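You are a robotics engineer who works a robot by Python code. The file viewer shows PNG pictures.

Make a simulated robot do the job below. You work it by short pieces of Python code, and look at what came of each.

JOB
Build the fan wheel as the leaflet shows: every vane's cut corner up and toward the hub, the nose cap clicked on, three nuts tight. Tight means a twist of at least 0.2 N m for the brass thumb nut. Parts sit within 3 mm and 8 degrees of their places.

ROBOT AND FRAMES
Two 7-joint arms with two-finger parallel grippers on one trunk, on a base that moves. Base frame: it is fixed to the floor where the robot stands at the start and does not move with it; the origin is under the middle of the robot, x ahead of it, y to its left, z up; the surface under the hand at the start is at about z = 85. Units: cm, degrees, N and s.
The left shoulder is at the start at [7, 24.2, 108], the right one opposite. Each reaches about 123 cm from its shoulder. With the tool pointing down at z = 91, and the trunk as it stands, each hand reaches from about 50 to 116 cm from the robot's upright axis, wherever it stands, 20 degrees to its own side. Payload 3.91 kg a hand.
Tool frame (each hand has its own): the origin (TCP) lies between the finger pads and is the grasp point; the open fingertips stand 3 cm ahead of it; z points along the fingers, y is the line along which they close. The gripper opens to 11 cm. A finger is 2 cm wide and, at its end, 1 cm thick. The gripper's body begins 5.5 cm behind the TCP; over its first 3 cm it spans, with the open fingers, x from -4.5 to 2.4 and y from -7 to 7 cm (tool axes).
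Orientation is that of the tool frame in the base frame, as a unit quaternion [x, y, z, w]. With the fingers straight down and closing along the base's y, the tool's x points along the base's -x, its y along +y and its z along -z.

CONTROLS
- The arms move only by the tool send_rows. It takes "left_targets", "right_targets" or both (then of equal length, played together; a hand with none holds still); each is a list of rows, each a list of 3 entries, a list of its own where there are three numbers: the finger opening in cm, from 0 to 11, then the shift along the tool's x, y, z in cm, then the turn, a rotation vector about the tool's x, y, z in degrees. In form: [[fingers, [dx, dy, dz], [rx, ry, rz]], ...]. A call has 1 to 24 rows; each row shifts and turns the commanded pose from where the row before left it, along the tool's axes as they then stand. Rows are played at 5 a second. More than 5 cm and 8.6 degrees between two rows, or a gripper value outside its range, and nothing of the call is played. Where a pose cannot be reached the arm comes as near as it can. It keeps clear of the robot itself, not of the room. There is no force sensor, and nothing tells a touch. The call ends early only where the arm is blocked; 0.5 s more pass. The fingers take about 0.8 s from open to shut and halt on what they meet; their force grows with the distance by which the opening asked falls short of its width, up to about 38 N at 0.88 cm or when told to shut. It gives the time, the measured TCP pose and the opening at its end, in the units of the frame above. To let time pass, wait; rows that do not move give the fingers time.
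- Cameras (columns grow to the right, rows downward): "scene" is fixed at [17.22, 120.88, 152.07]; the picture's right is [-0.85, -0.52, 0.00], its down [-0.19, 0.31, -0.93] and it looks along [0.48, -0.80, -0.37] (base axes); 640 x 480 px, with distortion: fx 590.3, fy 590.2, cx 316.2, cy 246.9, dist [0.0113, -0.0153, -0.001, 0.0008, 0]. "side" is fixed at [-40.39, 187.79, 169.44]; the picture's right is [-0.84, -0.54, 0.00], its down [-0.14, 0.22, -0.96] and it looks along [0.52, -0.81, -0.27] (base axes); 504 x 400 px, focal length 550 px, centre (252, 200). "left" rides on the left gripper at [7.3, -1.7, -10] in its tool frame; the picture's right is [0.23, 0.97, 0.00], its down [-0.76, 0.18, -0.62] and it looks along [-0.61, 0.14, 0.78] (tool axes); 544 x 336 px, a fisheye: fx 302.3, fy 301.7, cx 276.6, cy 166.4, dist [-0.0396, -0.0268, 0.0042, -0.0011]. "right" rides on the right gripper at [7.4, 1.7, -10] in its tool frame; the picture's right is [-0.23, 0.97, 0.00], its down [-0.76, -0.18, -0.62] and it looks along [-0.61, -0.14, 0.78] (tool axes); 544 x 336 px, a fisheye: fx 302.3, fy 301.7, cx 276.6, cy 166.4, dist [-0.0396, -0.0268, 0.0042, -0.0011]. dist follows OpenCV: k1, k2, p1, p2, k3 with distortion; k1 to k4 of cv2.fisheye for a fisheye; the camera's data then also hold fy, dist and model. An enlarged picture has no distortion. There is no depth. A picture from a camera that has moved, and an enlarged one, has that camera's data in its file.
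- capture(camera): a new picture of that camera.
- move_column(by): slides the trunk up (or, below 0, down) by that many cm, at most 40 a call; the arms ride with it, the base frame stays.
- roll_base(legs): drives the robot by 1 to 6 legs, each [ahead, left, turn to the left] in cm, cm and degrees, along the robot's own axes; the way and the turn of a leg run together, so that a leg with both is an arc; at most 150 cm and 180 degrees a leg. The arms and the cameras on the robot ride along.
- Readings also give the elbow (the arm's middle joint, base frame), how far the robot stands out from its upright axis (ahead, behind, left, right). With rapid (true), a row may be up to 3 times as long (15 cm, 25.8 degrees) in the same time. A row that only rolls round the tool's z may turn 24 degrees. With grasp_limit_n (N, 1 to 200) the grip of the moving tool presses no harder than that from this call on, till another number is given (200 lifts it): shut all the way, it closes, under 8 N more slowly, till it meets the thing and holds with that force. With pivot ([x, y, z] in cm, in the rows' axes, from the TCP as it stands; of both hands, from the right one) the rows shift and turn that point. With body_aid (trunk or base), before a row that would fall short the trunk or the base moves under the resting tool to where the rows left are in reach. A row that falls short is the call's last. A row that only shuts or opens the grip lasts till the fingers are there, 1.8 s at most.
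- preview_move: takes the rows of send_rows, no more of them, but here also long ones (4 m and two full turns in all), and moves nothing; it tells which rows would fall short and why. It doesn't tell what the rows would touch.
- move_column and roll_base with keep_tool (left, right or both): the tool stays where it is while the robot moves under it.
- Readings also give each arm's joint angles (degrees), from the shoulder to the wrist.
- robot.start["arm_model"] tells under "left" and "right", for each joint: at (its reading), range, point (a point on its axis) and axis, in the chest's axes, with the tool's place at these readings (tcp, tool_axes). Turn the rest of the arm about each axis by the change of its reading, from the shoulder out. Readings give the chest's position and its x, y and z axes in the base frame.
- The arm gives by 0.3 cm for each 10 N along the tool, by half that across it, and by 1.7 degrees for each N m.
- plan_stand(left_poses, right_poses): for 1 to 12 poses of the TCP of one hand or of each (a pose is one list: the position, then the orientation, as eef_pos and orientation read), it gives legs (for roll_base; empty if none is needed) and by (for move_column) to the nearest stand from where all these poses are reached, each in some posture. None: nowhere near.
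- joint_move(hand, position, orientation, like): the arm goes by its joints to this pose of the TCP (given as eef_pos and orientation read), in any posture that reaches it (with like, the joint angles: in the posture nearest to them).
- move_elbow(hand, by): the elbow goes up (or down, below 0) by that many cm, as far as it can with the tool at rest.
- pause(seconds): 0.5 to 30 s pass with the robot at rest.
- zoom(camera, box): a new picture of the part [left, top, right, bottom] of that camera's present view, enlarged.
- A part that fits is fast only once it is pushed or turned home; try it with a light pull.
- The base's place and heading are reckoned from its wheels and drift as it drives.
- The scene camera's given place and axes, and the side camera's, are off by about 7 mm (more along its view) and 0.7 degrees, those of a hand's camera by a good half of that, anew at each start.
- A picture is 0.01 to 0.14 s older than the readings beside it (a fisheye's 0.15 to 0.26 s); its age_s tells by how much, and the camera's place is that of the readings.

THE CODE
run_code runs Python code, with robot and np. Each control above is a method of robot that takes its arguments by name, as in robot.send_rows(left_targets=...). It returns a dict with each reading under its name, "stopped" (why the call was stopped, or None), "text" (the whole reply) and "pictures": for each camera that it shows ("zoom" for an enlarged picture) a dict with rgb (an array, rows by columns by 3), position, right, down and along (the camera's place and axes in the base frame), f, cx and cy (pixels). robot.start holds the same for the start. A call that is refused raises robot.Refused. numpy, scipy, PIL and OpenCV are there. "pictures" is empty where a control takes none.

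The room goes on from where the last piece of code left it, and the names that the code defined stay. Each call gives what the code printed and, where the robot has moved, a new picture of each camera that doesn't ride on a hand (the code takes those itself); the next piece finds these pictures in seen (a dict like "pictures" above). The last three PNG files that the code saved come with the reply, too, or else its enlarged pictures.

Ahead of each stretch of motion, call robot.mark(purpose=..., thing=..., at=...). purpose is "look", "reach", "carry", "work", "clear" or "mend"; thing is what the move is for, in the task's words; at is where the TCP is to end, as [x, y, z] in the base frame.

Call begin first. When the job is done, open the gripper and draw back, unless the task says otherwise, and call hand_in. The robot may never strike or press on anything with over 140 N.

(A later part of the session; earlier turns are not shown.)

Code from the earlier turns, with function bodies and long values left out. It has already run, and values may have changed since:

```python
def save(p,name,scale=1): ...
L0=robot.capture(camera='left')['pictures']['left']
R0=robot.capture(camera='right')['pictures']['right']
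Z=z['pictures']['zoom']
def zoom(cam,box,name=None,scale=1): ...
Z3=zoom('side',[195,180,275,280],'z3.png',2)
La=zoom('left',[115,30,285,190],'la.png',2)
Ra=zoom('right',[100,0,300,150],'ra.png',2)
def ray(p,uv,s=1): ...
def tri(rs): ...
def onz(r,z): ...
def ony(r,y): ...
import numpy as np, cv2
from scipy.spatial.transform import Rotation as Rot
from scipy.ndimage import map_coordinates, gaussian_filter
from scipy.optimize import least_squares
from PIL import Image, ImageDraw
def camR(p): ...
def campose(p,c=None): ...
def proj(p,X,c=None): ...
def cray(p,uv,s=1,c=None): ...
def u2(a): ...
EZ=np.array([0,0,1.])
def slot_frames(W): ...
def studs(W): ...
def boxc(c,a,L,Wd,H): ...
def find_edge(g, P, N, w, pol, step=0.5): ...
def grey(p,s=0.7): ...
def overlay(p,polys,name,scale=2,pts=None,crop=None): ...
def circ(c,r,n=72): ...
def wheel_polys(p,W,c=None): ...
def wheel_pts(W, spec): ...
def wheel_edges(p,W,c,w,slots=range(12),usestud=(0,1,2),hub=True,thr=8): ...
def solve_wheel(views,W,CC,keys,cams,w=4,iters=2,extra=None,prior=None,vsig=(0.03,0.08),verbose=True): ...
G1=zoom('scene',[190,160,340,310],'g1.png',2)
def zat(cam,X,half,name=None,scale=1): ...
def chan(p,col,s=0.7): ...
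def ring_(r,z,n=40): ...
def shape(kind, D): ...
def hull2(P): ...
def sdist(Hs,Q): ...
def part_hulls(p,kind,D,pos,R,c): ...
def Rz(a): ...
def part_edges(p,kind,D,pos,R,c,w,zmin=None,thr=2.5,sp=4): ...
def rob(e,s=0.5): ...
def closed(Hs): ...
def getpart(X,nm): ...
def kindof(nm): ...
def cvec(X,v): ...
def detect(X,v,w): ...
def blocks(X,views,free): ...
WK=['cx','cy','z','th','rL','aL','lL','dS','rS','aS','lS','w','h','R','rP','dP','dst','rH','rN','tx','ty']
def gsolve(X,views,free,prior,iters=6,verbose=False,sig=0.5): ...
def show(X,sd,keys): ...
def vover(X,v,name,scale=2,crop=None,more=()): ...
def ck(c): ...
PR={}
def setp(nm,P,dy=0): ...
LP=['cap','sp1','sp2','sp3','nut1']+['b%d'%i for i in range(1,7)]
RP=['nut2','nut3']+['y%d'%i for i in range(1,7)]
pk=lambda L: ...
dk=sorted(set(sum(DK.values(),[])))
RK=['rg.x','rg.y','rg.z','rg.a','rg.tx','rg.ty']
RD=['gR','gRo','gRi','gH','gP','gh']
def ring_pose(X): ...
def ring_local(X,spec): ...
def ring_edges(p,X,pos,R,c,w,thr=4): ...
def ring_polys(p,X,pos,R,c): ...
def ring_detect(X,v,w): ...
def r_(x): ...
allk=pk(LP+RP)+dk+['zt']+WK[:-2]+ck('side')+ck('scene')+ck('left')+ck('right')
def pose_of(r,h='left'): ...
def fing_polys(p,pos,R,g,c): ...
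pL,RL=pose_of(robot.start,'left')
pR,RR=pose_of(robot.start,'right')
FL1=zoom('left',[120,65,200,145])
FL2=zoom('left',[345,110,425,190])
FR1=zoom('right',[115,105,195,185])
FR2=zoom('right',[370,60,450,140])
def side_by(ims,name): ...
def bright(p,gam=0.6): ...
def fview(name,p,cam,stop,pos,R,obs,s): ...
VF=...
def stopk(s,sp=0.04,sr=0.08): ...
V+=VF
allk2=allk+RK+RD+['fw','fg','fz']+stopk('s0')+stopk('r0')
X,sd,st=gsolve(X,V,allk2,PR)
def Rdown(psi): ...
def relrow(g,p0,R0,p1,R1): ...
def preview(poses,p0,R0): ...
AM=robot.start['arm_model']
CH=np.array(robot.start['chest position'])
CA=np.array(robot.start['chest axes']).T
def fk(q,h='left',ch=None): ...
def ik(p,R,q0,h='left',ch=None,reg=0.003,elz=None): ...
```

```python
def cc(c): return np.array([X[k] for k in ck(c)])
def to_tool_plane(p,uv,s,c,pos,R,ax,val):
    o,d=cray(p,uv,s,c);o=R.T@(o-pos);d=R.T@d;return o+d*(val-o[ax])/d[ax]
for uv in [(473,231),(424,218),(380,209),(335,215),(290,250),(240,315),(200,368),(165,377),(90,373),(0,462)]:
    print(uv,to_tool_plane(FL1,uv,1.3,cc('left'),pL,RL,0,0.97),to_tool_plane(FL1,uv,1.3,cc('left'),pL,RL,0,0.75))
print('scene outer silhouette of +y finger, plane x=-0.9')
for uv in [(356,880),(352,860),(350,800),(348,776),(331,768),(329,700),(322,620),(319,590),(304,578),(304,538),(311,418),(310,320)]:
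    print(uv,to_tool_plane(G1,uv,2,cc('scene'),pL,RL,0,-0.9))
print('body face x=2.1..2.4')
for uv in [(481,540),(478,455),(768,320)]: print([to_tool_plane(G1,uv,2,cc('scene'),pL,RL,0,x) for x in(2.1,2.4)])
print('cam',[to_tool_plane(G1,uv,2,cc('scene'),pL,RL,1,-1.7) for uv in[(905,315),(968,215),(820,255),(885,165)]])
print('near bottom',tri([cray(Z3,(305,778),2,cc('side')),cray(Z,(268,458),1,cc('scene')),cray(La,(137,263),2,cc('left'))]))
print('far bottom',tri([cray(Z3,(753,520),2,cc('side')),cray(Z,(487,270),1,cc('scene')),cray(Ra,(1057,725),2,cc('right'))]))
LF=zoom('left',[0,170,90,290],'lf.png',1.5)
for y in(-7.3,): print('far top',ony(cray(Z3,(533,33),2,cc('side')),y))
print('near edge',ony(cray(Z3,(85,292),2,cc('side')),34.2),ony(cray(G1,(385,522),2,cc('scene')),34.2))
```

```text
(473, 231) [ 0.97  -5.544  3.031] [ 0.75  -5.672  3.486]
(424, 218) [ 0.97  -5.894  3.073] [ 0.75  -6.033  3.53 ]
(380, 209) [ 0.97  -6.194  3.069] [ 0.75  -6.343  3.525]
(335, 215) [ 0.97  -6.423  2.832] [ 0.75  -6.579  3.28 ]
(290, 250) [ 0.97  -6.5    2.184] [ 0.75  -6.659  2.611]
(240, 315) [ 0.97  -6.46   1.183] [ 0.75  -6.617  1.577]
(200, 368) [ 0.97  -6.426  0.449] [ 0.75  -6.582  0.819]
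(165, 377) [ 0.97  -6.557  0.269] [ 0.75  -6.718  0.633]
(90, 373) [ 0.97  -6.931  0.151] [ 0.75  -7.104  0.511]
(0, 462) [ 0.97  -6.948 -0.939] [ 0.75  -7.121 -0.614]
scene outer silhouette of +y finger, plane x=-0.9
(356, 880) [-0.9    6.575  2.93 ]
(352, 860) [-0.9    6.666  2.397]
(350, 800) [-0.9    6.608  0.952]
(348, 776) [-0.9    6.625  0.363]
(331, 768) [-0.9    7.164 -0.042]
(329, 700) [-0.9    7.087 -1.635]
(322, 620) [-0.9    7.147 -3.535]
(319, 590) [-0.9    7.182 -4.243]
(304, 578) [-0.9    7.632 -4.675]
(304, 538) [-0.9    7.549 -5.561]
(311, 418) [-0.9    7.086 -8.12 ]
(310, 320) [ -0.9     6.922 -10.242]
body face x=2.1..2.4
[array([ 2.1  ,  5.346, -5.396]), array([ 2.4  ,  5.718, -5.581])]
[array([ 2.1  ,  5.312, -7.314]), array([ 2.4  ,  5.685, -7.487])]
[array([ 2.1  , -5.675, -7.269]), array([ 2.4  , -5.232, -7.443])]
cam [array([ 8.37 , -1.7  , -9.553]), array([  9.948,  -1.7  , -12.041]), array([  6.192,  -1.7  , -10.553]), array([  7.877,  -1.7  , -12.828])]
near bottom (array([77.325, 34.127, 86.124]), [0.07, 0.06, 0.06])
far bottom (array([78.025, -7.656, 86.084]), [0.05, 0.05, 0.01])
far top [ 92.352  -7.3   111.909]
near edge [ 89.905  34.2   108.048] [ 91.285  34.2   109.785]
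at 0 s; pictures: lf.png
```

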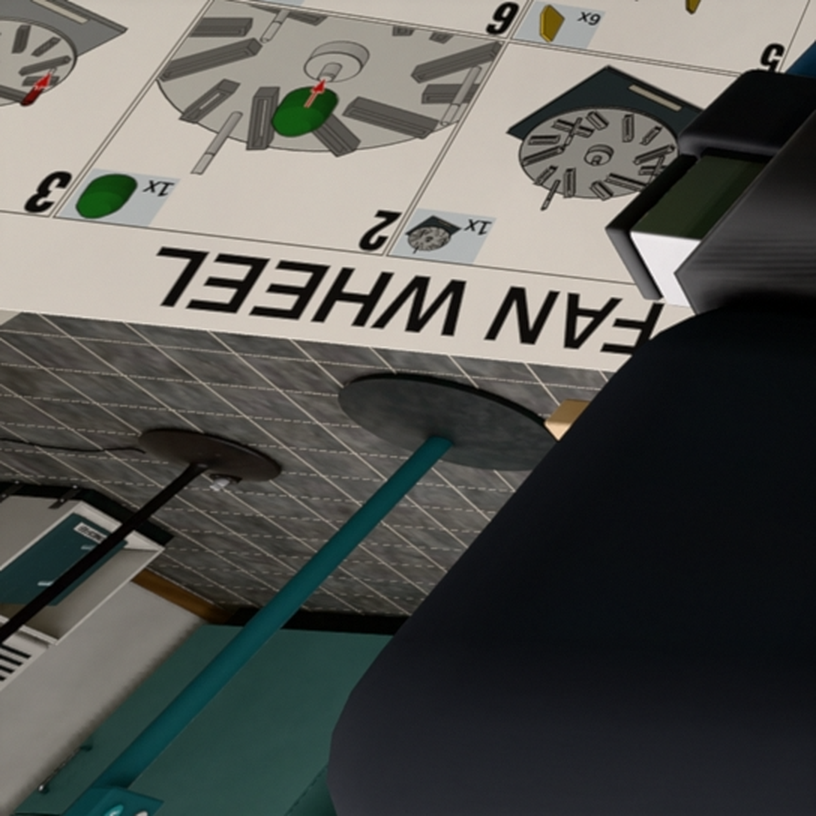

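```python
lib6=r'''
from scipy.spatial.transform import Slerp
def Rdown(psi):
    x=u2(psi);z=-EZ;return np.stack([x,np.cross(z,x),z],1)
def yaw_of(R,near=180):
    a=np.degrees(np.arctan2(R[1,0],R[0,0]));return near+(a-near+180)%360-180
def tilt_of(R): return Rot.from_matrix(R@Rdown(yaw_of(R)).T).as_rotvec(degrees=True)
def mkR(psi,tilt=None): return Rdown(psi) if tilt is None else Rot.from_rotvec(tilt,degrees=True).as_matrix()@Rdown(psi)
def smooth(t): t=np.clip(t,0,1);return t*t*(3-2*t)
def rounded(pts,rad,n=12):
    pts=[np.array(p,float) for p in pts];out=[pts[0]]
    for i in range(1,len(pts)-1):
        a,b,c=pts[i-1:i+2];r=rad[i-1] if not np.isscalar(rad) else rad
        r1,r2=(r,r) if np.isscalar(r) else r
        la=np.linalg.norm(a-b);lc=np.linalg.norm(c-b)
        A=b+(a-b)/la*min(r1,la*(1 if i==1 else .5));C=b+(c-b)/lc*min(r2,lc*(1 if i==len(pts)-2 else .5))
        for t in np.linspace(0,1,n): out.append((1-t)**2*A+2*t*(1-t)*b+t*t*C)
    out.append(pts[-1]);out=np.array(out)
    s=np.r_[0,np.cumsum(np.linalg.norm(np.diff(out,axis=0),axis=1))];k=np.r_[True,np.diff(s)>1e-6];out=out[k];s=s[k]
    ss=np.linspace(0,s[-1],400);return np.stack([np.interp(ss,s,out[:,i]) for i in range(3)],1),ss
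def plan(pts,psi0,psi1,g0,g1=None,rad=4,hold=(0,0),ghold=None,vmax=4.6,acc=1.6,v0=0.7,v1=0.4,tilt0=None,tilt1=None):
    # returns dense poses and rows' poses: (p, psi, tilt, g)
    P,s=rounded(pts,rad);L=s[-1];g1=g0 if g1 is None else g1
    t0=np.zeros(3) if tilt0 is None else np.array(tilt0);t1=np.zeros(3) if tilt1 is None else np.array(tilt1)
    u=np.clip((s-hold[0])/max(L-hold[0]-hold[1],1e-6),0,1);u=0.6*u+0.4*smooth(u)
    psi=psi0+(psi1-psi0)*u;T=t0+(t1-t0)*u[:,None]
    gh=ghold or hold;G=g0+(g1-g0)*smooth((s-gh[0])/max(L-gh[0]-gh[1],1e-6))
    ds=s[1]-s[0];v=np.full(len(s),vmax)
    rate=np.hypot(np.gradient(psi,ds),np.linalg.norm(np.gradient(T,ds,axis=0),axis=1));v=np.minimum(v,8.3/np.maximum(rate,1e-6))
    kap=np.linalg.norm(np.gradient(np.gradient(P,ds,axis=0),ds,axis=0),axis=1);v=np.minimum(v,np.sqrt(acc*1.3/np.maximum(gaussian_filter(kap,3),1e-6)))
    v[0]=min(v[0],v0);v[-1]=min(v[-1],v1)
    for i in range(1,len(s)): v[i]=min(v[i],np.sqrt(v[i-1]**2+2*acc*ds))
    for i in range(len(s)-2,-1,-1): v[i]=min(v[i],np.sqrt(v[i+1]**2+2*acc*0.7*ds))
    tt=np.r_[0,np.cumsum(ds/((v[1:]+v[:-1])/2))];n=int(np.ceil(tt[-1]));tr=np.linspace(0,tt[-1],n+1)[1:]
    I=lambda A:np.interp(tr,tt,A)
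    return [(np.array(p),a,np.array(t),g) for p,a,t,g in zip(np.stack([I(P[:,i]) for i in range(3)],1),I(psi),np.stack([I(T[:,i]) for i in range(3)],1),I(G))]
def grip_boxes(g):
    B={}
    for s,n in((1,'+'),(-1,'-')):
        def yy(a,b): return sorted([s*(g/2+a),s*(g/2+b)])
        B['tip'+n]=([-1,1],yy(0,1.03),[0.2,3.03]);B['fing'+n]=([-1.05,1.05],yy(0,1.62),[-4.3,0.45]);B['car'+n]=([-1.4,1.4],yy(0,2.1),[-7,-4.2])
    B['body']=([-2.4,2.4],[-5.8,5.8],[-11,-5.4]);B['motor']=([-4.5,0],[-3,3],[-11,-5.5]);B['cam']=([5.8,10.2],[-3.7,0.3],[-13.5,-9.2]);B['wrist']=([-4.5,4.5],[-4.5,4.5],[-24,-10])
    return B
def cyl_cloud(c,r,h,st=0.25):
    n=max(8,int(2*np.pi*r/st));return np.vstack([ring_(r,z,n) for z in np.linspace(0,h,max(2,int(h/st)+1))]+[ring_(r*f,h,n) for f in(0.01,0.5)])+np.asarray(c)
def vane_cloud(kind,X,pos,a):
    L,H,cx,cz=X[kind+'L'],X['vH'],X[kind+'cx'],X[kind+'cz']
    x,z=np.meshgrid(np.linspace(-L/2,L/2,int(L/.25)+1),np.linspace(0,H,17));k=z<=cz+(x+L/2)*(H-cz)/cx+0.05
    return np.vstack([np.stack([x[k],s*0.2+0*x[k],z[k]],1) for s in(-1,1)])@Rz(a).T+pos
def leaflet_cloud():
    t,y=np.meshgrid(np.linspace(0,1,60),np.linspace(0,1,80));t=t.ravel();y=y.ravel()
    P=np.stack([77.3+14.5*t+0.7*y,34.3+0.25*t-42*y,86.1+26*t],1)
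    t,u=np.meshgrid(np.linspace(0,1,40),np.linspace(0,1,30));t=t.ravel();u=u.ravel()
    S=np.stack([77.3+14.5*t+u*(1-t)*15+u,34.4+0*t,86.1+26*t],1)
    return np.vstack([P,S])
def part_cloud(X,kind,pos,a=0):
    if kind in'by': return vane_cloud(kind,X,pos,a)
    if kind=='sp': return cyl_cloud(pos,X['spR'],X['spH'])
    if kind=='cap': return cyl_cloud(pos,X['capR'],X['capH3'])
    if kind=='nut': return np.vstack([cyl_cloud(pos,X['nr'],X['nH1']),cyl_cloud(pos+X['nH1']*EZ,X['nR'],X['nH']-X['nH1'])])
def ring_cloud(X,pos,R):
    return np.vstack([ring_(r,z,120) for r in np.linspace(5.2,10.4,12) for z in(0,-0.4)]+[ring_(r,z,80) for r in(5.16,5.69) for z in(.5,1,1.6)])@R.T+pos
def obstacles(X,ontable,placed,skip=()):
    O={'leaflet':leaflet_cloud()};C=np.array([X['cx'],X['cy'],X['z']])
    for i,s in enumerate(studs(X)): O['stud%d'%i]=cyl_cloud(s,0.3,X['hP'])
    O['hub']=np.vstack([cyl_cloud(C,1.7,1.2),cyl_cloud(C,.5,2.4)])
    O['plate']=np.vstack([ring_(r,0,int(r*14)) for r in np.arange(2,10.7,.45)])+C
    for nm,c_,a,L in slot_frames(X): O['slot'+nm]=np.array([c_+x*u2(a)+y*u2(a+90)+EZ for x in np.linspace(-L/2,L/2,20) for y in(-.52,.52)])
    for nm in ontable:
        if nm=='ring': O[nm]=ring_cloud(X,*ring_pose(X));continue
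        O[nm]=part_cloud(X,kindof(nm),getpart(X,nm)[0],X.get(nm+'.a',0))
    for nm,(pos,a) in placed.items(): O['put_'+nm]=ring_cloud(X,pos,Rz(a)) if nm=='ring' else part_cloud(X,kindof(nm),pos,a)
    return {k:v for k,v in O.items() if k not in skip}
def clearance(start,path,O,held=None,top=4,gopen=None,lim=2.5):
    best={};prev=start
    for i,cur in enumerate(path):
        for t in(0.34,0.67,1):
            p,psi,tl,g=[a+(b-a)*t for a,b in zip(prev,cur)];R=mkR(psi,tl);B=grip_boxes(g if gopen is None else gopen)
            if held is not None: B['held']=held
            for on,Pn in O.items():
                if np.linalg.norm(Pn[0]-p)>(70 if on=='leaflet' else 45): continue
                Q=(Pn-p)@R
                for bn,b in B.items():
                    b=np.array(b);d=np.maximum(b[:,0]-Q,Q-b[:,1]);dd=(np.linalg.norm(np.maximum(d,0),axis=1)+np.minimum(d.max(1),0)).min()
                    if dd<best.get(on,(lim,))[0]: best[on]=(round(float(dd),2),bn,i)
        prev=cur
    return sorted(best.items(),key=lambda kv:kv[1][0])[:top]
'''
open('lib6.py','w').write(lib6);exec(lib6)
ONT=set(LP+RP+['ring']);PLACED={}
# the commanded pose as I reckon it
CMD=dict(p=pL.copy(),psi=180.,tilt=np.zeros(3),g=11.)
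LAST=robot.start;LOG=[]
def cur(): return (CMD['p'].copy(),CMD['psi'],CMD['tilt'].copy(),CMD['g'])
def rows_of(path):
    p0,a0,t0,_=cur();R0=mkR(a0,t0);rows=[]
    for p,a,t,g in path:
        R=mkR(a,t);rows.append(relrow(np.clip(g,0,11),p0,R0,p,R));p0,R0=p,R
    return rows
def report(r):
    p,R=pose_of(r);print('t',r['t'],'pos',p,'psi %.2f'%yaw_of(R,CMD['psi']),'tilt',tilt_of(R)[:2],'g',r['left_grip_width'],'| meas-cmd',p-CMD['p'],'q',r['left_joint angles'],'stopped',r['stopped'])
def run(path,right=None,quiet=False,**kw):
    global LAST
    n=len(path);k=int(np.ceil(n/24));cuts=[round(i*n/k) for i in range(k+1)]
    for a,b in zip(cuts,cuts[1:]):
        seg=path[a:b];args=dict(left_targets=rows_of(seg),**kw)
        if right is not None: args['right_targets']=right[a:b]
        r=robot.send_rows(**args);LAST=r;LOG.append((seg,{k_:v for k_,v in r.items() if k_!='pictures'}))
        CMD.update(zip(('p','psi','tilt','g'),seg[-1]));CMD['p']=np.array(CMD['p'],float)
        if r['stopped'] or 'short' in r['text']:
            print('!!',r['text']);report(r);raise RuntimeError('stopped')
    if not quiet: report(r)
    return r
def pv(path):
    rows=rows_of(path)
    if len(rows)>24: rows=rows_of([path[int(round(i))] for i in np.linspace(0,len(path)-1,24)])
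    return robot.preview_move(left_targets=rows)['text']
pc=getpart(X,'cap')[0];zt=X['zt']
tgt=pc+np.array([0,0,3+3.6])
path=plan([CMD['p'],tgt+np.array([0,0,9]),tgt],180,180,11,5.2,rad=[(14,8)],ghold=(5,3))
print(len(path),tgt,clearance(cur(),path,obstacles(X,ONT,PLACED)),pv(path))
```

```text
12 [67.524 27.696 92.358] [('cap', (1.23, 'tip-', 11))] every row is in reach
at 0 s; pictures: scene, side
```

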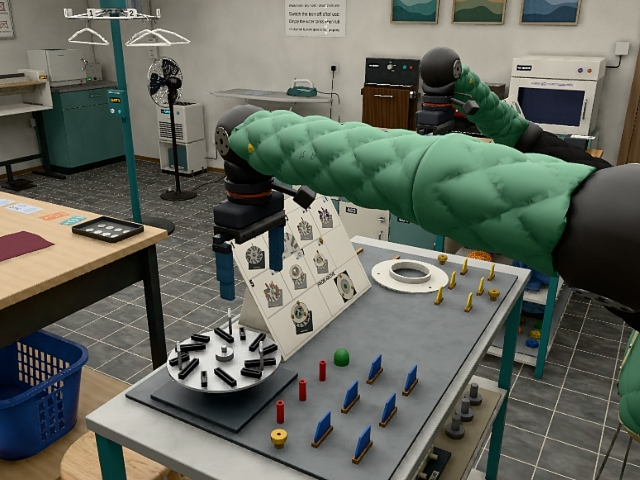

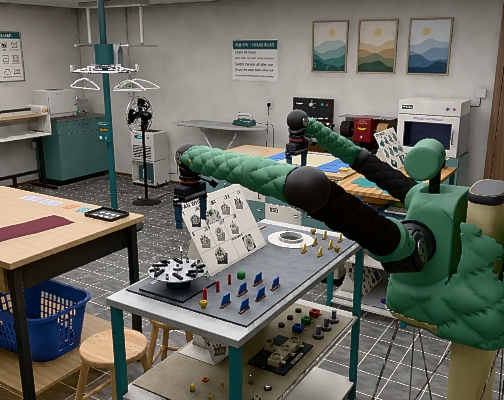

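```python
robot.mark(purpose='reach',thing='nose cap',at=[float(v) for v in pc+[0,0,3.3]])
r=run(path);print(r['text'])
_cL=L0;RCT=RL.T@camR(L0);PCT=RL.T@(L0['position']-pL);print(RCT,PCT)
def hand(name=None,scale=2):
    p=robot.capture(camera='left')['pictures']['left']
    if name: save(p,name,scale)
    return p
def hz(P,half,name=None,scale=1.5,full=None):
    full=full or hand()
    u,v=proj(full,[P],cc('left'))[0];u=min(max(u,half),544-half);v=min(max(v,0),336)
    return zoom('left',[int(round(u-half)),max(0,int(round(v-half))),int(round(u+half)),min(336,int(round(v+half)))],name,scale)
F=hand('f.png');H1=hz(pc+[0,0,1.5],90,full=F)
v=dict(name='H1',p=H1,cam='left',stop='s1',parts=['cap','sp3','sp2']);detect(X,v,6);vover(X,v,'o1.png',1.6)
```

```text
t 4.0 pos [67.25 27.6  92.66] psi 180.11 tilt [ 0.115 -0.114] g 5.23 | meas-cmd [-0.274 -0.096  0.302] q [-42.4, 136.1, 34.1, 118.8, 112.1, -60.3, 52.7] stopped None
t: 4.0
left_eef_pos: [67.25, 27.6, 92.66]
left_orientation: [-0.001, 1.0, 0.001, 0.001]
left_grip_width: 5.23
left_joint angles: [-42.4, 136.1, 34.1, 118.8, 112.1, -60.3, 52.7]
left_elbow: [36.58, 59.92, 135.51]
right_eef_pos: [63.69, -7.54, 122.99]
right_orientation: [0.0, 1.0, 0.0, -0.001]
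right_grip_width: 11.02
right_joint angles: [103.1, 33.4, -66.2, 107.7, -68.7, 115.2, -98.6]
right_elbow: [52.07, -51.14, 120.27]
left joints allow a turn about the tool's z of: [230.0, -120.0]
trunk travel left (down, up): [-52.5, 41.5]
robot x, y, heading: [0.13, -0.02, -0.2]
stands out: [73.9, 27.0, 70.3, 60.1]
chest position: [1.01, 0.09, 107.94]
chest axes: [[1.0, 0.0, -0.0092], [0.0, 1.0, -0.0011], [0.0092, 0.0011, 1.0]]
[[ 0.227 -0.762 -0.606]
 [ 0.974  0.177  0.143]
 [-0.001 -0.623  0.782]] [  7.45   -1.57  -10.007]
at 4 s; pictures: scene, side, f.png, o1.png
```

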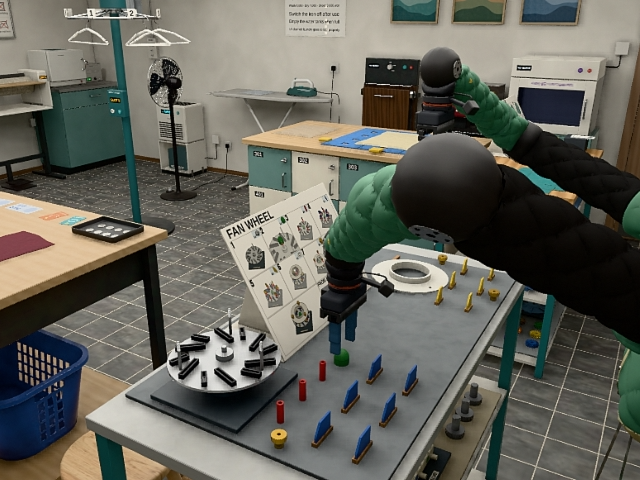

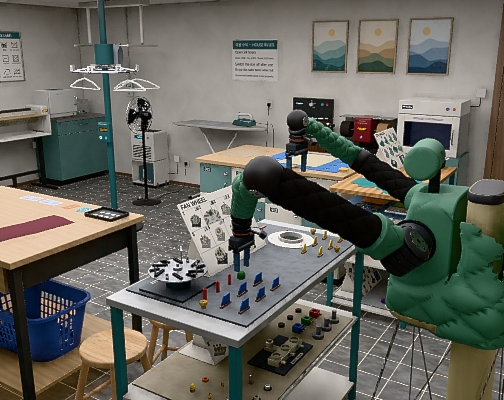

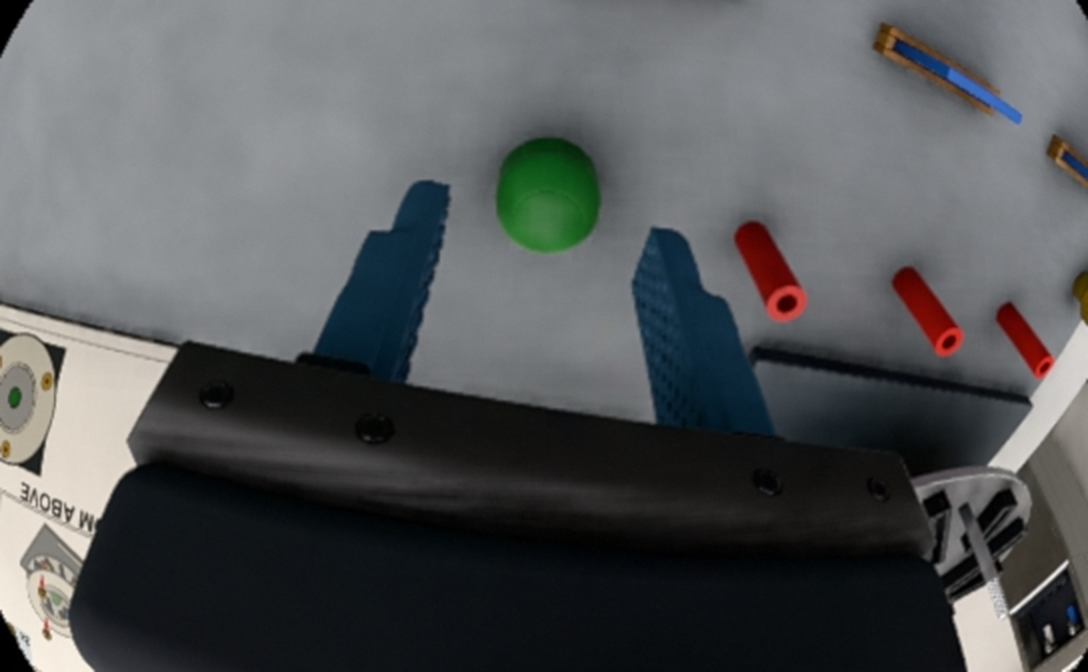

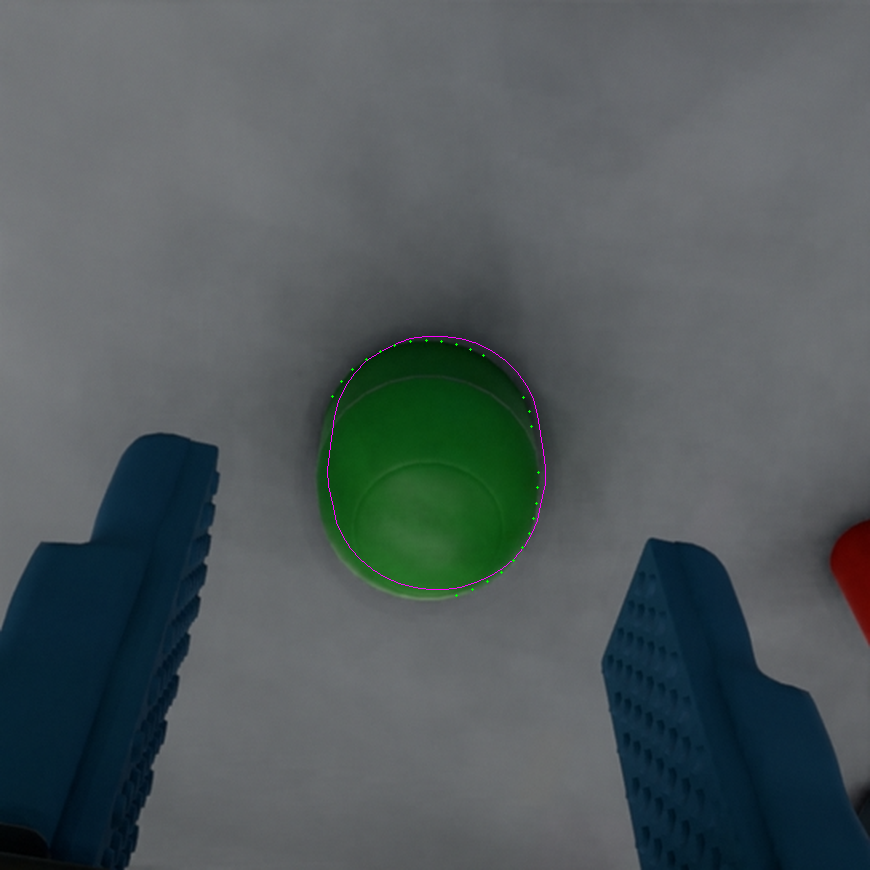

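```python
p1,R1=pose_of(r);print(R1.T@(F['position']-p1),R1.T@camR(F))
rr=robot.capture(camera='left');print(rr['text']);print(rr.keys())
print(rr['pictures']['left']['position'],F['position'],H1['position'])
H2=zoom('left',[330,0,544,190],'h2.png',1.6)
S1=zat('scene',[67.5,30,90],45,'s1.png',1.6)
v1=dict(name='H1',p=H1,cam='left',stop='s1',parts=['cap','sp3']);v2=dict(name='H2',p=H2,cam='left',stop='s1',parts=LP)
stopk('s1',0.3,0.3)
for w in(10,5,3):
    detect(X,v1,w);detect(X,v2,w)
    X,sd,st=gsolve(X,[v1,v2],ck('s1'),PR,sig=2 if w>5 else .5)
print(st);show(X,sd,ck('s1'))
vover(X,v2,'h2.png',1.6)
overlay(bright(S1),fing_polys(S1,p1,R1,5.23,cc('scene')),'s1.png',1.6)
```

```text
[  7.303  -1.695 -10.138] [[ 0.226 -0.762 -0.607]
 [ 0.974  0.177  0.141]
 [ 0.    -0.623  0.782]]
taken
dict_keys(['stopped', 'text', 'taken', 'pictures'])
[ 59.93  25.87 102.78] [ 59.93  25.87 102.78] [ 59.93  25.87 102.78]
{'H1:cap': (46, 1.08), 'H1:sp3': (10, 0.03), 'H2:cap': (47, 0.17), 'H2:sp1': (48, 0.2), 'H2:sp2': (43, 0.08), 'H2:sp3': (38, 0.1), 'H2:nut1': (54, 0.44), 'H2:b1': (28, 0.24), 'H2:b3': (14, 0.08), 'H2:b4': (93, 0.47), 'H2:b6': (32, 0.24)}
s1.0=0.066(0.010) s1.1=-0.063(0.016) s1.2=0.078(0.015) s1.3=0.146(0.053) s1.4=0.201(0.032) s1.5=0.095(0.023)
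at 4 s; pictures: h2.png, s1.png
```

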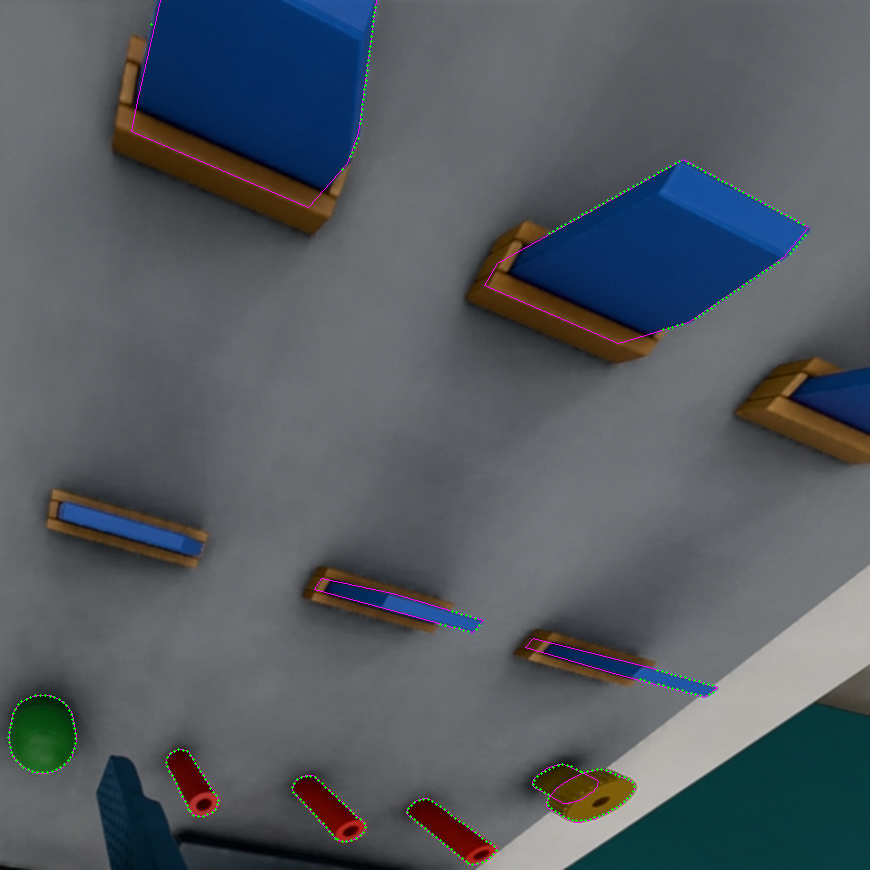

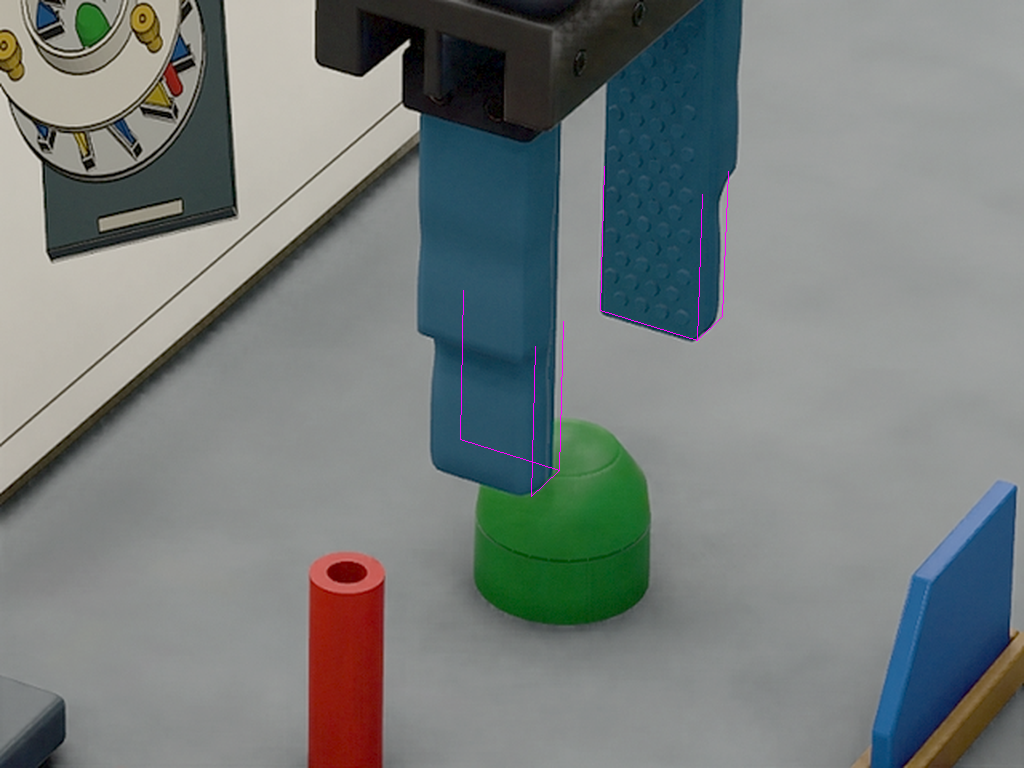

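```python
al=np.array([-0.6066,0.1410,0.7824]);al/=np.linalg.norm(al);rt=np.array([al[1],-al[0],0]);rt/=np.linalg.norm(rt);RCT=np.stack([rt,np.cross(al,rt),al],1)
PCT=np.array([7.35,-1.708,-10.0]);M=np.diag([1,-1,1.])
RCTr=np.stack([-(M@RCT[:,0]),M@RCT[:,1],M@RCT[:,2]],1);PCTr=M@PCT
def tool_from_cam(p,d=None,h='left'):
    o,R=campose(p,d);Rt=R@(RCT if h=='left' else RCTr).T;return o-Rt@(PCT if h=='left' else PCTr),Rt
Rn=robot.capture(camera='right')['pictures']['right']
for nm,p,h,rd in[('L0',L0,'left',robot.start),('F',F,'left',r),('R0',R0,'right',robot.start),('Rn',Rn,'right',r)]:
    a,b=tool_from_cam(p,None,h);print(nm,a,tilt_of(b),round(yaw_of(b),2),'reading',rd[h+'_eef_pos'])
def fview(name,p,cam,stop,hp,obs,s,g=11.,h='left'):
    # hp: a hand picture of the same stop
    def fn(X,v):
        d=np.array([X.get('%s.%d'%(stop,i),0.) for i in range(6)])
        pos,R=tool_from_cam(hp,d,h)
        c=cvec(X,v)
        P=np.array([[sx*X['fw'],sy*(X['fg']-5.5+g/2),X['fz']] for sx,sy,_ in obs])@R.T+pos
        e=(proj(p,P,c)-((np.array([o[2] for o in obs])+0.5)/s-0.5)).ravel()
        return e/(4 if cam in('left','right') else 2)
    return dict(name=name,p=p,cam=cam,stop=stop,extra=[(fn,['fw','fg','fz'])])
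V=[v for v in V if v['name'] not in('FL1','FL2','FR1','FR2','G1')]
VF=[fview('FL1',FL1,'left','s0',L0,[(1,-1,(473,231)),(-1,-1,(473,468))],1.3),fview('FL2',FL2,'left','s0',L0,[(1,1,(240,170)),(-1,1,(132,381))],1.3),
 fview('FR1',FR1,'right','r0',R0,[(1,-1,(428,199)),(-1,-1,(552,427))],1.3,h='right'),fview('FR2',FR2,'right','r0',R0,[(1,1,(148,233)),(-1,1,(142,488))],1.3,h='right'),
 fview('G1',G1,'scene','s0',L0,[(-1,-1,(669,697)),(1,-1,(733,712)),(1,1,(448,888))],2),
 fview('FH1',H1,'left','s1',F,[(1,-1,(218,446)),(1,1,(649,538)),(-1,1,(602,664))],1.6,g=5.22),
 fview('FS1',S1,'scene','s1',F,[(-1,-1,(603,314)),(1,-1,(697,342))],1.6,g=5.22)]
V+=VF+[v1,v2];stopk('s0',.07,.08);stopk('r0',.07,.08);stopk('s1',.07,.08)
STOPS=['s0','r0','s1']
def fullkeys(): return allk+RK+RD+['fw','fg','fz']+sum([ck(s) for s in STOPS],[])
X,sd,st=gsolve(X,V,fullkeys(),PR,sig=1.5);X,sd,st=gsolve(X,V,fullkeys(),PR)
print({k:v for k,v in st.items() if k[0] in'FGH'})
show(X,sd,WK+dk+['zt','fw','fg','fz']);show(X,sd,pk(LP));show(X,sd,ck('scene')+ck('left')+sum([ck(s) for s in STOPS],[]))
def vtool(p,stop): return tool_from_cam(p,cc(stop))
for p,s in((L0,'s0'),(F,'s1')): a,b=vtool(p,s);print(s,a,tilt_of(b),yaw_of(b))
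```

```text
L0 [ 67.686  56.067 117.977] [-0.039  0.016  0.   ] 180.05 reading [67.79, 55.91, 117.97]
F [67.297 27.612 92.798] [ 0.114 -0.116  0.   ] 180.11 reading [67.25, 27.6, 92.66]
R0 [ 63.67   -7.305 123.034] [-0.067  0.065  0.   ] 180.04 reading [63.72, -7.56, 123.02]
Rn [ 63.641  -7.286 122.999] [-0.132  0.118  0.   ] 180.04 reading [63.69, -7.54, 122.99]
{'FL1:x0': (4, 0.06), 'FL2:x0': (4, 0.04), 'FR1:x0': (4, 0.25), 'FR2:x0': (4, 0.12), 'G1:x0': (6, 0.26), 'FH1:x0': (6, 0.19), 'FS1:x0': (4, 1.16), 'H1:cap': (46, 0.44), 'H1:sp3': (10, 0.08), 'H2:cap': (47, 0.36), 'H2:sp1': (48, 0.16), 'H2:sp2': (43, 0.07), 'H2:sp3': (38, 0.09), 'H2:nut1': (54, 0.36), 'H2:b1': (28, 0.04), 'H2:b3': (14, 0.1), 'H2:b4': (93, 0.06), 'H2:b6': (32, 0.04)}
cx=81.812(0.057) cy=47.369(0.053) z=92.816(0.080) th=10.255(0.046) rL=7.374(0.011) aL=31.872(0.095) lL=5.623(0.012) dS=33.634(0.036) rS=8.236(0.013) aS=28.183(0.155) lS=3.615(0.010) w=1.037(0.005) h=0.992(0.007) R=10.542(0.016) rP=8.483(0.014) dP=50.886(0.046) dst=0.580(0.008) rH=1.686(0.007) rN=0.492(0.007) tx=0.000(0.000) ty=0.000(0.000) bL=4.906(0.019) bcx=1.371(0.016) bcz=1.603(0.031) capH1=1.224(0.058) capH2=2.683(0.034) capH3=2.911(0.044) capR=1.576(0.005) capR2=1.483(0.012) capR3=0.967(0.039) nH=2.356(0.010) nH1=1.412(0.013) nR=1.289(0.004) nr=0.767(0.006) spH=3.997(0.011) spR=0.628(0.002) vH=3.905(0.011) vT=0.372(0.005) yL=2.925(0.057) ycx=1.447(0.060) ycz=1.484(0.095) zt=85.871(0.084) fw=0.966(0.011) fg=5.542(0.020) fz=3.017(0.048)
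cap.x=67.454(0.050) cap.y=27.845(0.043) sp1.x=67.424(0.052) sp1.y=50.156(0.055) sp2.x=67.556(0.051) sp2.y=42.669(0.049) sp3.x=67.685(0.050) sp3.y=35.185(0.045) nut1.x=64.075(0.053) nut1.y=55.486(0.060) b1.x=58.928(0.052) b1.y=50.012(0.057) b1.a=-88.977(0.141) b2.x=51.446(0.055) b2.y=49.874(0.061) b2.a=-88.863(0.179) b3.x=59.108(0.051) b3.y=39.548(0.050) b3.a=-88.901(0.147) b4.x=51.634(0.053) b4.y=39.386(0.049) b4.a=-88.937(0.102) b5.x=59.289(0.050) b5.y=29.072(0.048) b5.a=-88.907(0.177) b6.x=51.811(0.053) b6.y=28.925(0.045) b6.a=-88.822(0.171)
scene.0=-0.467(0.085) scene.1=-0.844(0.077) scene.2=0.745(0.167) scene.3=-0.063(0.018) scene.4=0.298(0.035) scene.5=-0.165(0.022) left.0=0.118(0.023) left.1=0.287(0.037) left.2=-0.824(0.063) left.3=-0.142(0.068) left.4=0.295(0.065) left.5=0.228(0.059) s0.0=-0.048(0.058) s0.1=0.018(0.048) s0.2=-0.031(0.045) s0.3=-0.018(0.063) s0.4=-0.036(0.061) s0.5=-0.014(0.055) r0.0=-0.021(0.059) r0.1=0.012(0.052) r0.2=0.029(0.051) r0.3=-0.026(0.074) r0.4=-0.020(0.074) r0.5=-0.002(0.070) s1.0=0.087(0.044) s1.1=-0.028(0.047) s1.2=0.022(0.049) s1.3=0.014(0.064) s1.4=0.069(0.060) s1.5=0.051(0.054)
s0 [ 67.697  56.013 118.014] [-0.071 -0.009 -0.   ] 180.03562573684025
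s1 [67.263 27.71  92.762] [ 0.194 -0.082  0.   ] 180.1144192658919
at 4 s; pictures: none, as the robot has not moved
```

```python
PR['rP']=(8.5,0.004);PR['gP']=(8.5,0.004)
for s in STOPS: stopk(s,.1,.08)
X,sd,st=gsolve(X,V,fullkeys(),PR)
pt,Rt=vtool(F,'s1');pc=getpart(X,'cap')[0];print(pt,pc)
def line(p1,psi=None,g=None,tilt=None,vmax=1.5,v0=0.6,v1=0.3,acc=0.8,ghold=None):
    p0,a0,t0,g0=cur()
    return plan([p0,p1],a0,a0 if psi is None else psi,g0,g,vmax=vmax,v0=v0,v1=v1,acc=acc,tilt0=t0,tilt1=t0 if tilt is None else tilt,ghold=ghold)
def grip(g,n=1):
    p0,a0,t0,g0=cur();return [(p0,a0,t0,g)]*n
d=pc+[0,0,3.02+0.3]-pt;print(d)
r=run(line(CMD['p']+d))
F=hand();print('cam-derived',tool_from_cam(F)[0])
```

```text
[67.262 27.716 92.722] [67.462 27.851 85.808]
[ 0.2    0.135 -3.594]
t 5.0 pos [67.57 27.72 89.  ] psi 180.00 tilt [ 0.115 -0.   ] g 5.23 | meas-cmd [-0.154 -0.111  0.236] q [-45.2, 136.8, 32.9, 118.7, 109.5, -57.2, 53.8] stopped None
cam-derived [67.27  27.7   89.011]
at 5 s; pictures: scene, side
```

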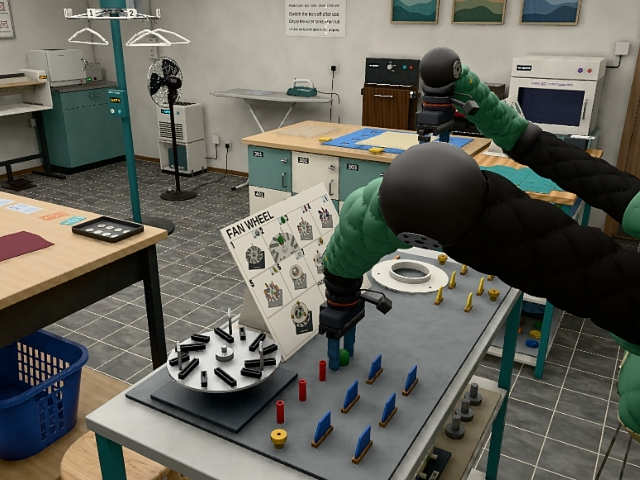

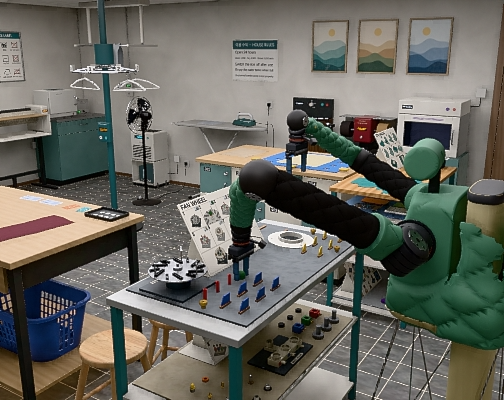

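```python
NS=[1]
def newstop():
    NS[0]+=1;s='s%d'%NS[0];stopk(s,.12,.08)
    for k in ck(s): X[k]=0.
    return s
def locate(boxes,parts=None,wheel=False,kw=None,ws=(12,6,3),keep=True,verbose=True):
    global X
    s=newstop();vs=[]
    for i,b in enumerate(boxes):
        vs.append(dict(name='%s_%d'%(s,i),p=zoom('left',b),cam='left',stop=s,parts=[n for n in (parts if parts is not None else ONT) if n!='ring'],wheel=wheel,kw=kw or {}))
    for w in ws:
        for v in vs: detect(X,v,w)
        X,sd,st=gsolve(X,vs,ck(s),PR,sig=max(.5,w/5))
    pt,Rt=vtool(vs[0]['p'],s)
    if verbose:
        print(s,'tool',pt,'psi %.2f'%yaw_of(Rt,CMD['psi']),'tilt',tilt_of(Rt)[:2],'vis-cmd',pt-CMD['p'],'sd',np.array([sd[k] for k in ck(s)]))
        print('  ',{k.split('_')[1]:v for k,v in st.items()})
    if keep: V.extend(vs);STOPS.append(s)
    return pt,Rt,vs
pt,Rt,vs=locate([[185,20,365,200],[330,0,544,190]])
print('cap in tool',Rt.T@(getpart(X,'cap')[0]-pt))
vover(X,vs[0],'o1.png',1.6);vover(X,vs[1],'o2.png',1.6)
```

```text
s2 tool [67.488 27.848 89.482] psi 180.11 tilt [ 0.308 -0.138] vis-cmd [-0.235  0.017  0.718] sd [0.007 0.017 0.008 0.06  0.023 0.016]
   {'0:cap': (48, 0.48), '1:sp2': (37, 0.09), '1:b4': (33, 0.16), '1:sp3': (44, 0.07), '1:nut1': (68, 0.24), '1:sp1': (26, 0.09), '1:cap': (41, 0.3), '1:b5': (20, 0.03), '1:b3': (41, 0.11), '1:b1': (42, 0.18)}
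cap in tool [ 0.036 -0.016  3.673]
at 5 s; pictures: o1.png, o2.png
```

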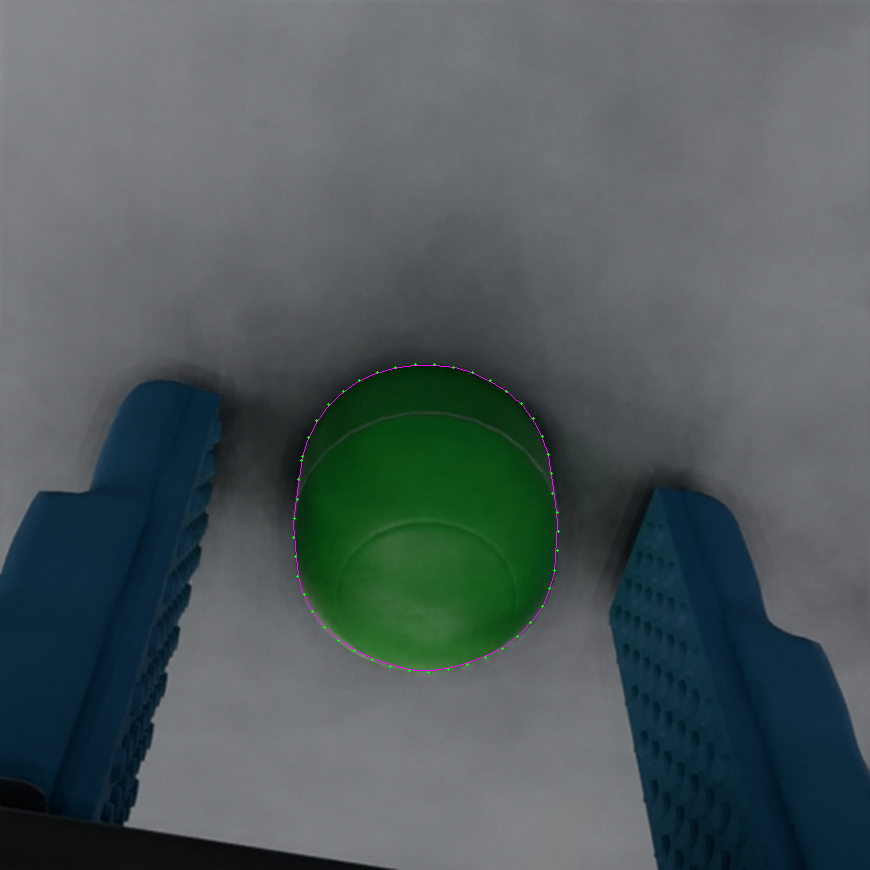

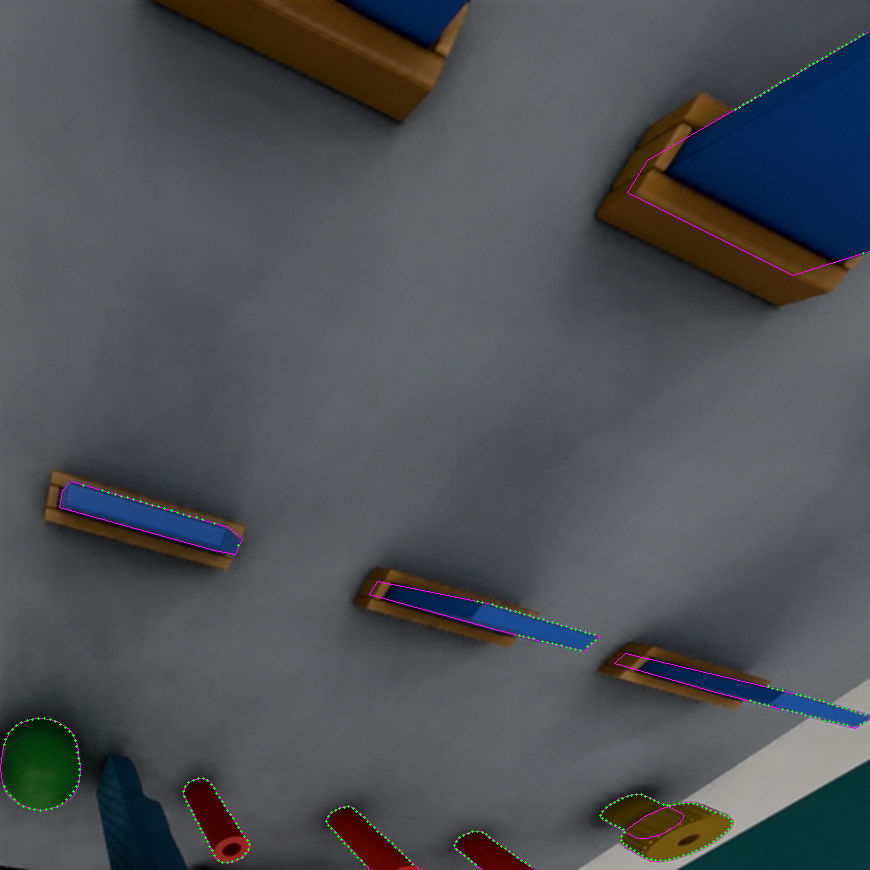

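```python
print(vs[0]['p']['age_s'],F['age_s'],H1['age_s'])
S2=zat('scene',[67.5,29,88],30)
print(S2['age_s'])
side_by([overlay(bright(S2),fing_polys(S2,pp,Rt,5.25,cc('scene')),None,1.2) for pp in(pt,np.array([67.46,27.85,89.13]))],'o1.png')
import time
time.sleep(0.6)
pt2,Rt2,vs2=locate([[185,20,365,200],[330,0,544,190]],keep=False);print(vs2[0]['p']['age_s'])
```

```text
0.253 0.253 0.232
0.108
s3 tool [67.489 27.848 89.483] psi 180.11 tilt [ 0.305 -0.136] vis-cmd [-0.235  0.018  0.719] sd [0.007 0.017 0.008 0.06  0.023 0.016]
   {'0:cap': (48, 0.51), '1:sp2': (37, 0.09), '1:b4': (33, 0.17), '1:sp3': (44, 0.07), '1:nut1': (68, 0.22), '1:sp1': (26, 0.08), '1:cap': (41, 0.29), '1:b5': (21, 0.03), '1:b3': (41, 0.1), '1:b1': (42, 0.17)}
0.253
at 5 s; pictures: o1.png
```

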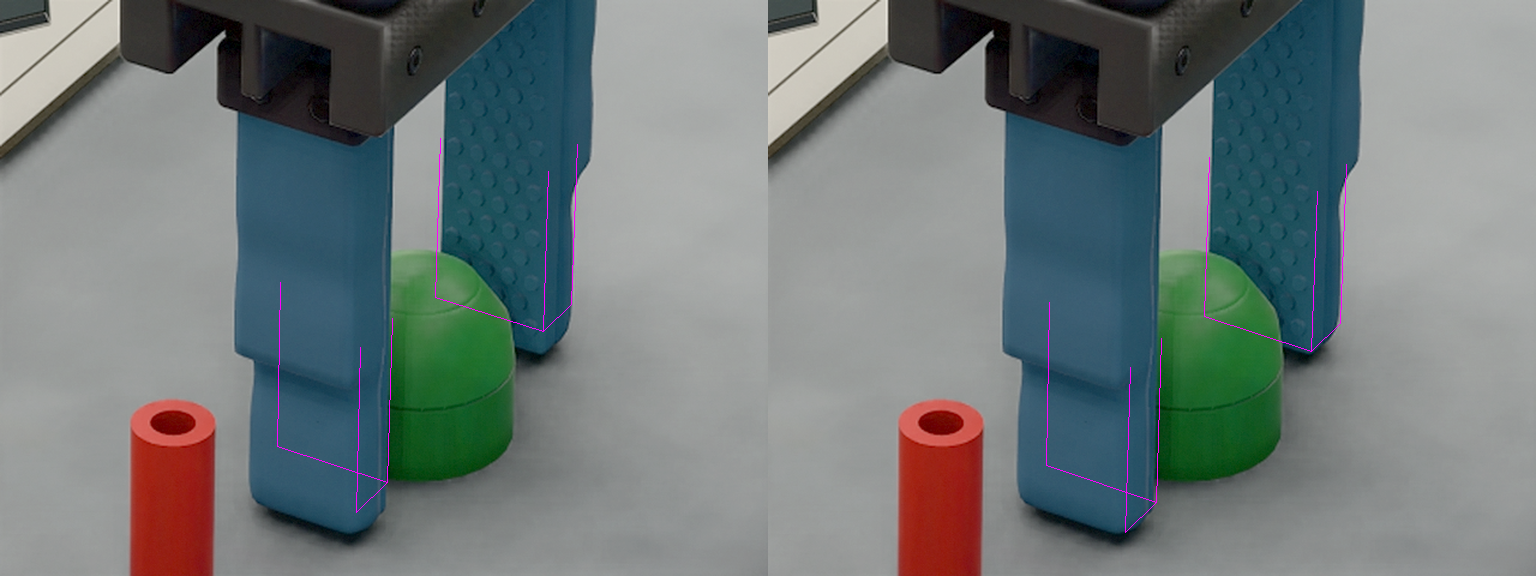

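```python
stopk('s2',.5,.15)
def still(path,n=2): return path+[path[-1]]*n
r=run(grip(2.1,3))
OFF=np.array([-0.25,0.02,0.30])   # true place minus commanded place, last seen
C=np.array([X['cx'],X['cy'],X['z']])
tgt=C+[0,0,2.4+0.7+3.27]-OFF
ONT.discard('cap')
path=plan([CMD['p'],CMD['p']+[0,0,15],tgt+[0,0,5],tgt],180,180,2.1,rad=[(12,10),(7,4)])
print(len(path),clearance(cur(),path,obstacles(X,ONT,PLACED),held=([-1.6,1.6],[-1.6,1.6],[0.3,3.3]),gopen=3.1))
assert 2.7<r['left_grip_width']<3.3
robot.mark(purpose='carry',thing='nose cap',at=[float(v) for v in C+[0,0,1.2+3.27]])
r=run(still(path))
pt,Rt,vs=locate([[130,0,420,230],[195,40,355,200]],parts=[],wheel=True,kw=dict(hub=False))
vover(X,vs[0],'o1.png',1.8);vover(X,vs[1],'o2.png',1.6)
S3=zat('scene',C+[0,0,3],40,'s3.png',1.6)
```

```text
t 6.2 pos [67.6  27.75 89.04] psi 180.00 tilt [ 0.115 -0.   ] g 3.08 | meas-cmd [-0.124 -0.081  0.276] q [-45.2, 136.8, 32.9, 118.6, 109.6, -57.2, 53.7] stopped None
13 [('hub', (0.37, 'held', 12))]
t 9.5 pos [82.02 47.33 98.98] psi 180.00 tilt [ 0.115 -0.   ] g 3.08 | meas-cmd [-0.071 -0.063  0.144] q [-45.3, 131.0, 34.5, 91.4, 118.0, -72.4, 24.2] stopped None
s4 tool [82.001 47.396 99.007] psi 180.12 tilt [0.134 0.039] vis-cmd [-0.091  0.004  0.171] sd [0.016 0.016 0.007 0.05  0.044 0.028]
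   {'0:wheel': (265, 0.15), '1:wheel': (30, 0.37)}
at 10 s; pictures: scene, side, o1.png, o2.png, s3.png
```

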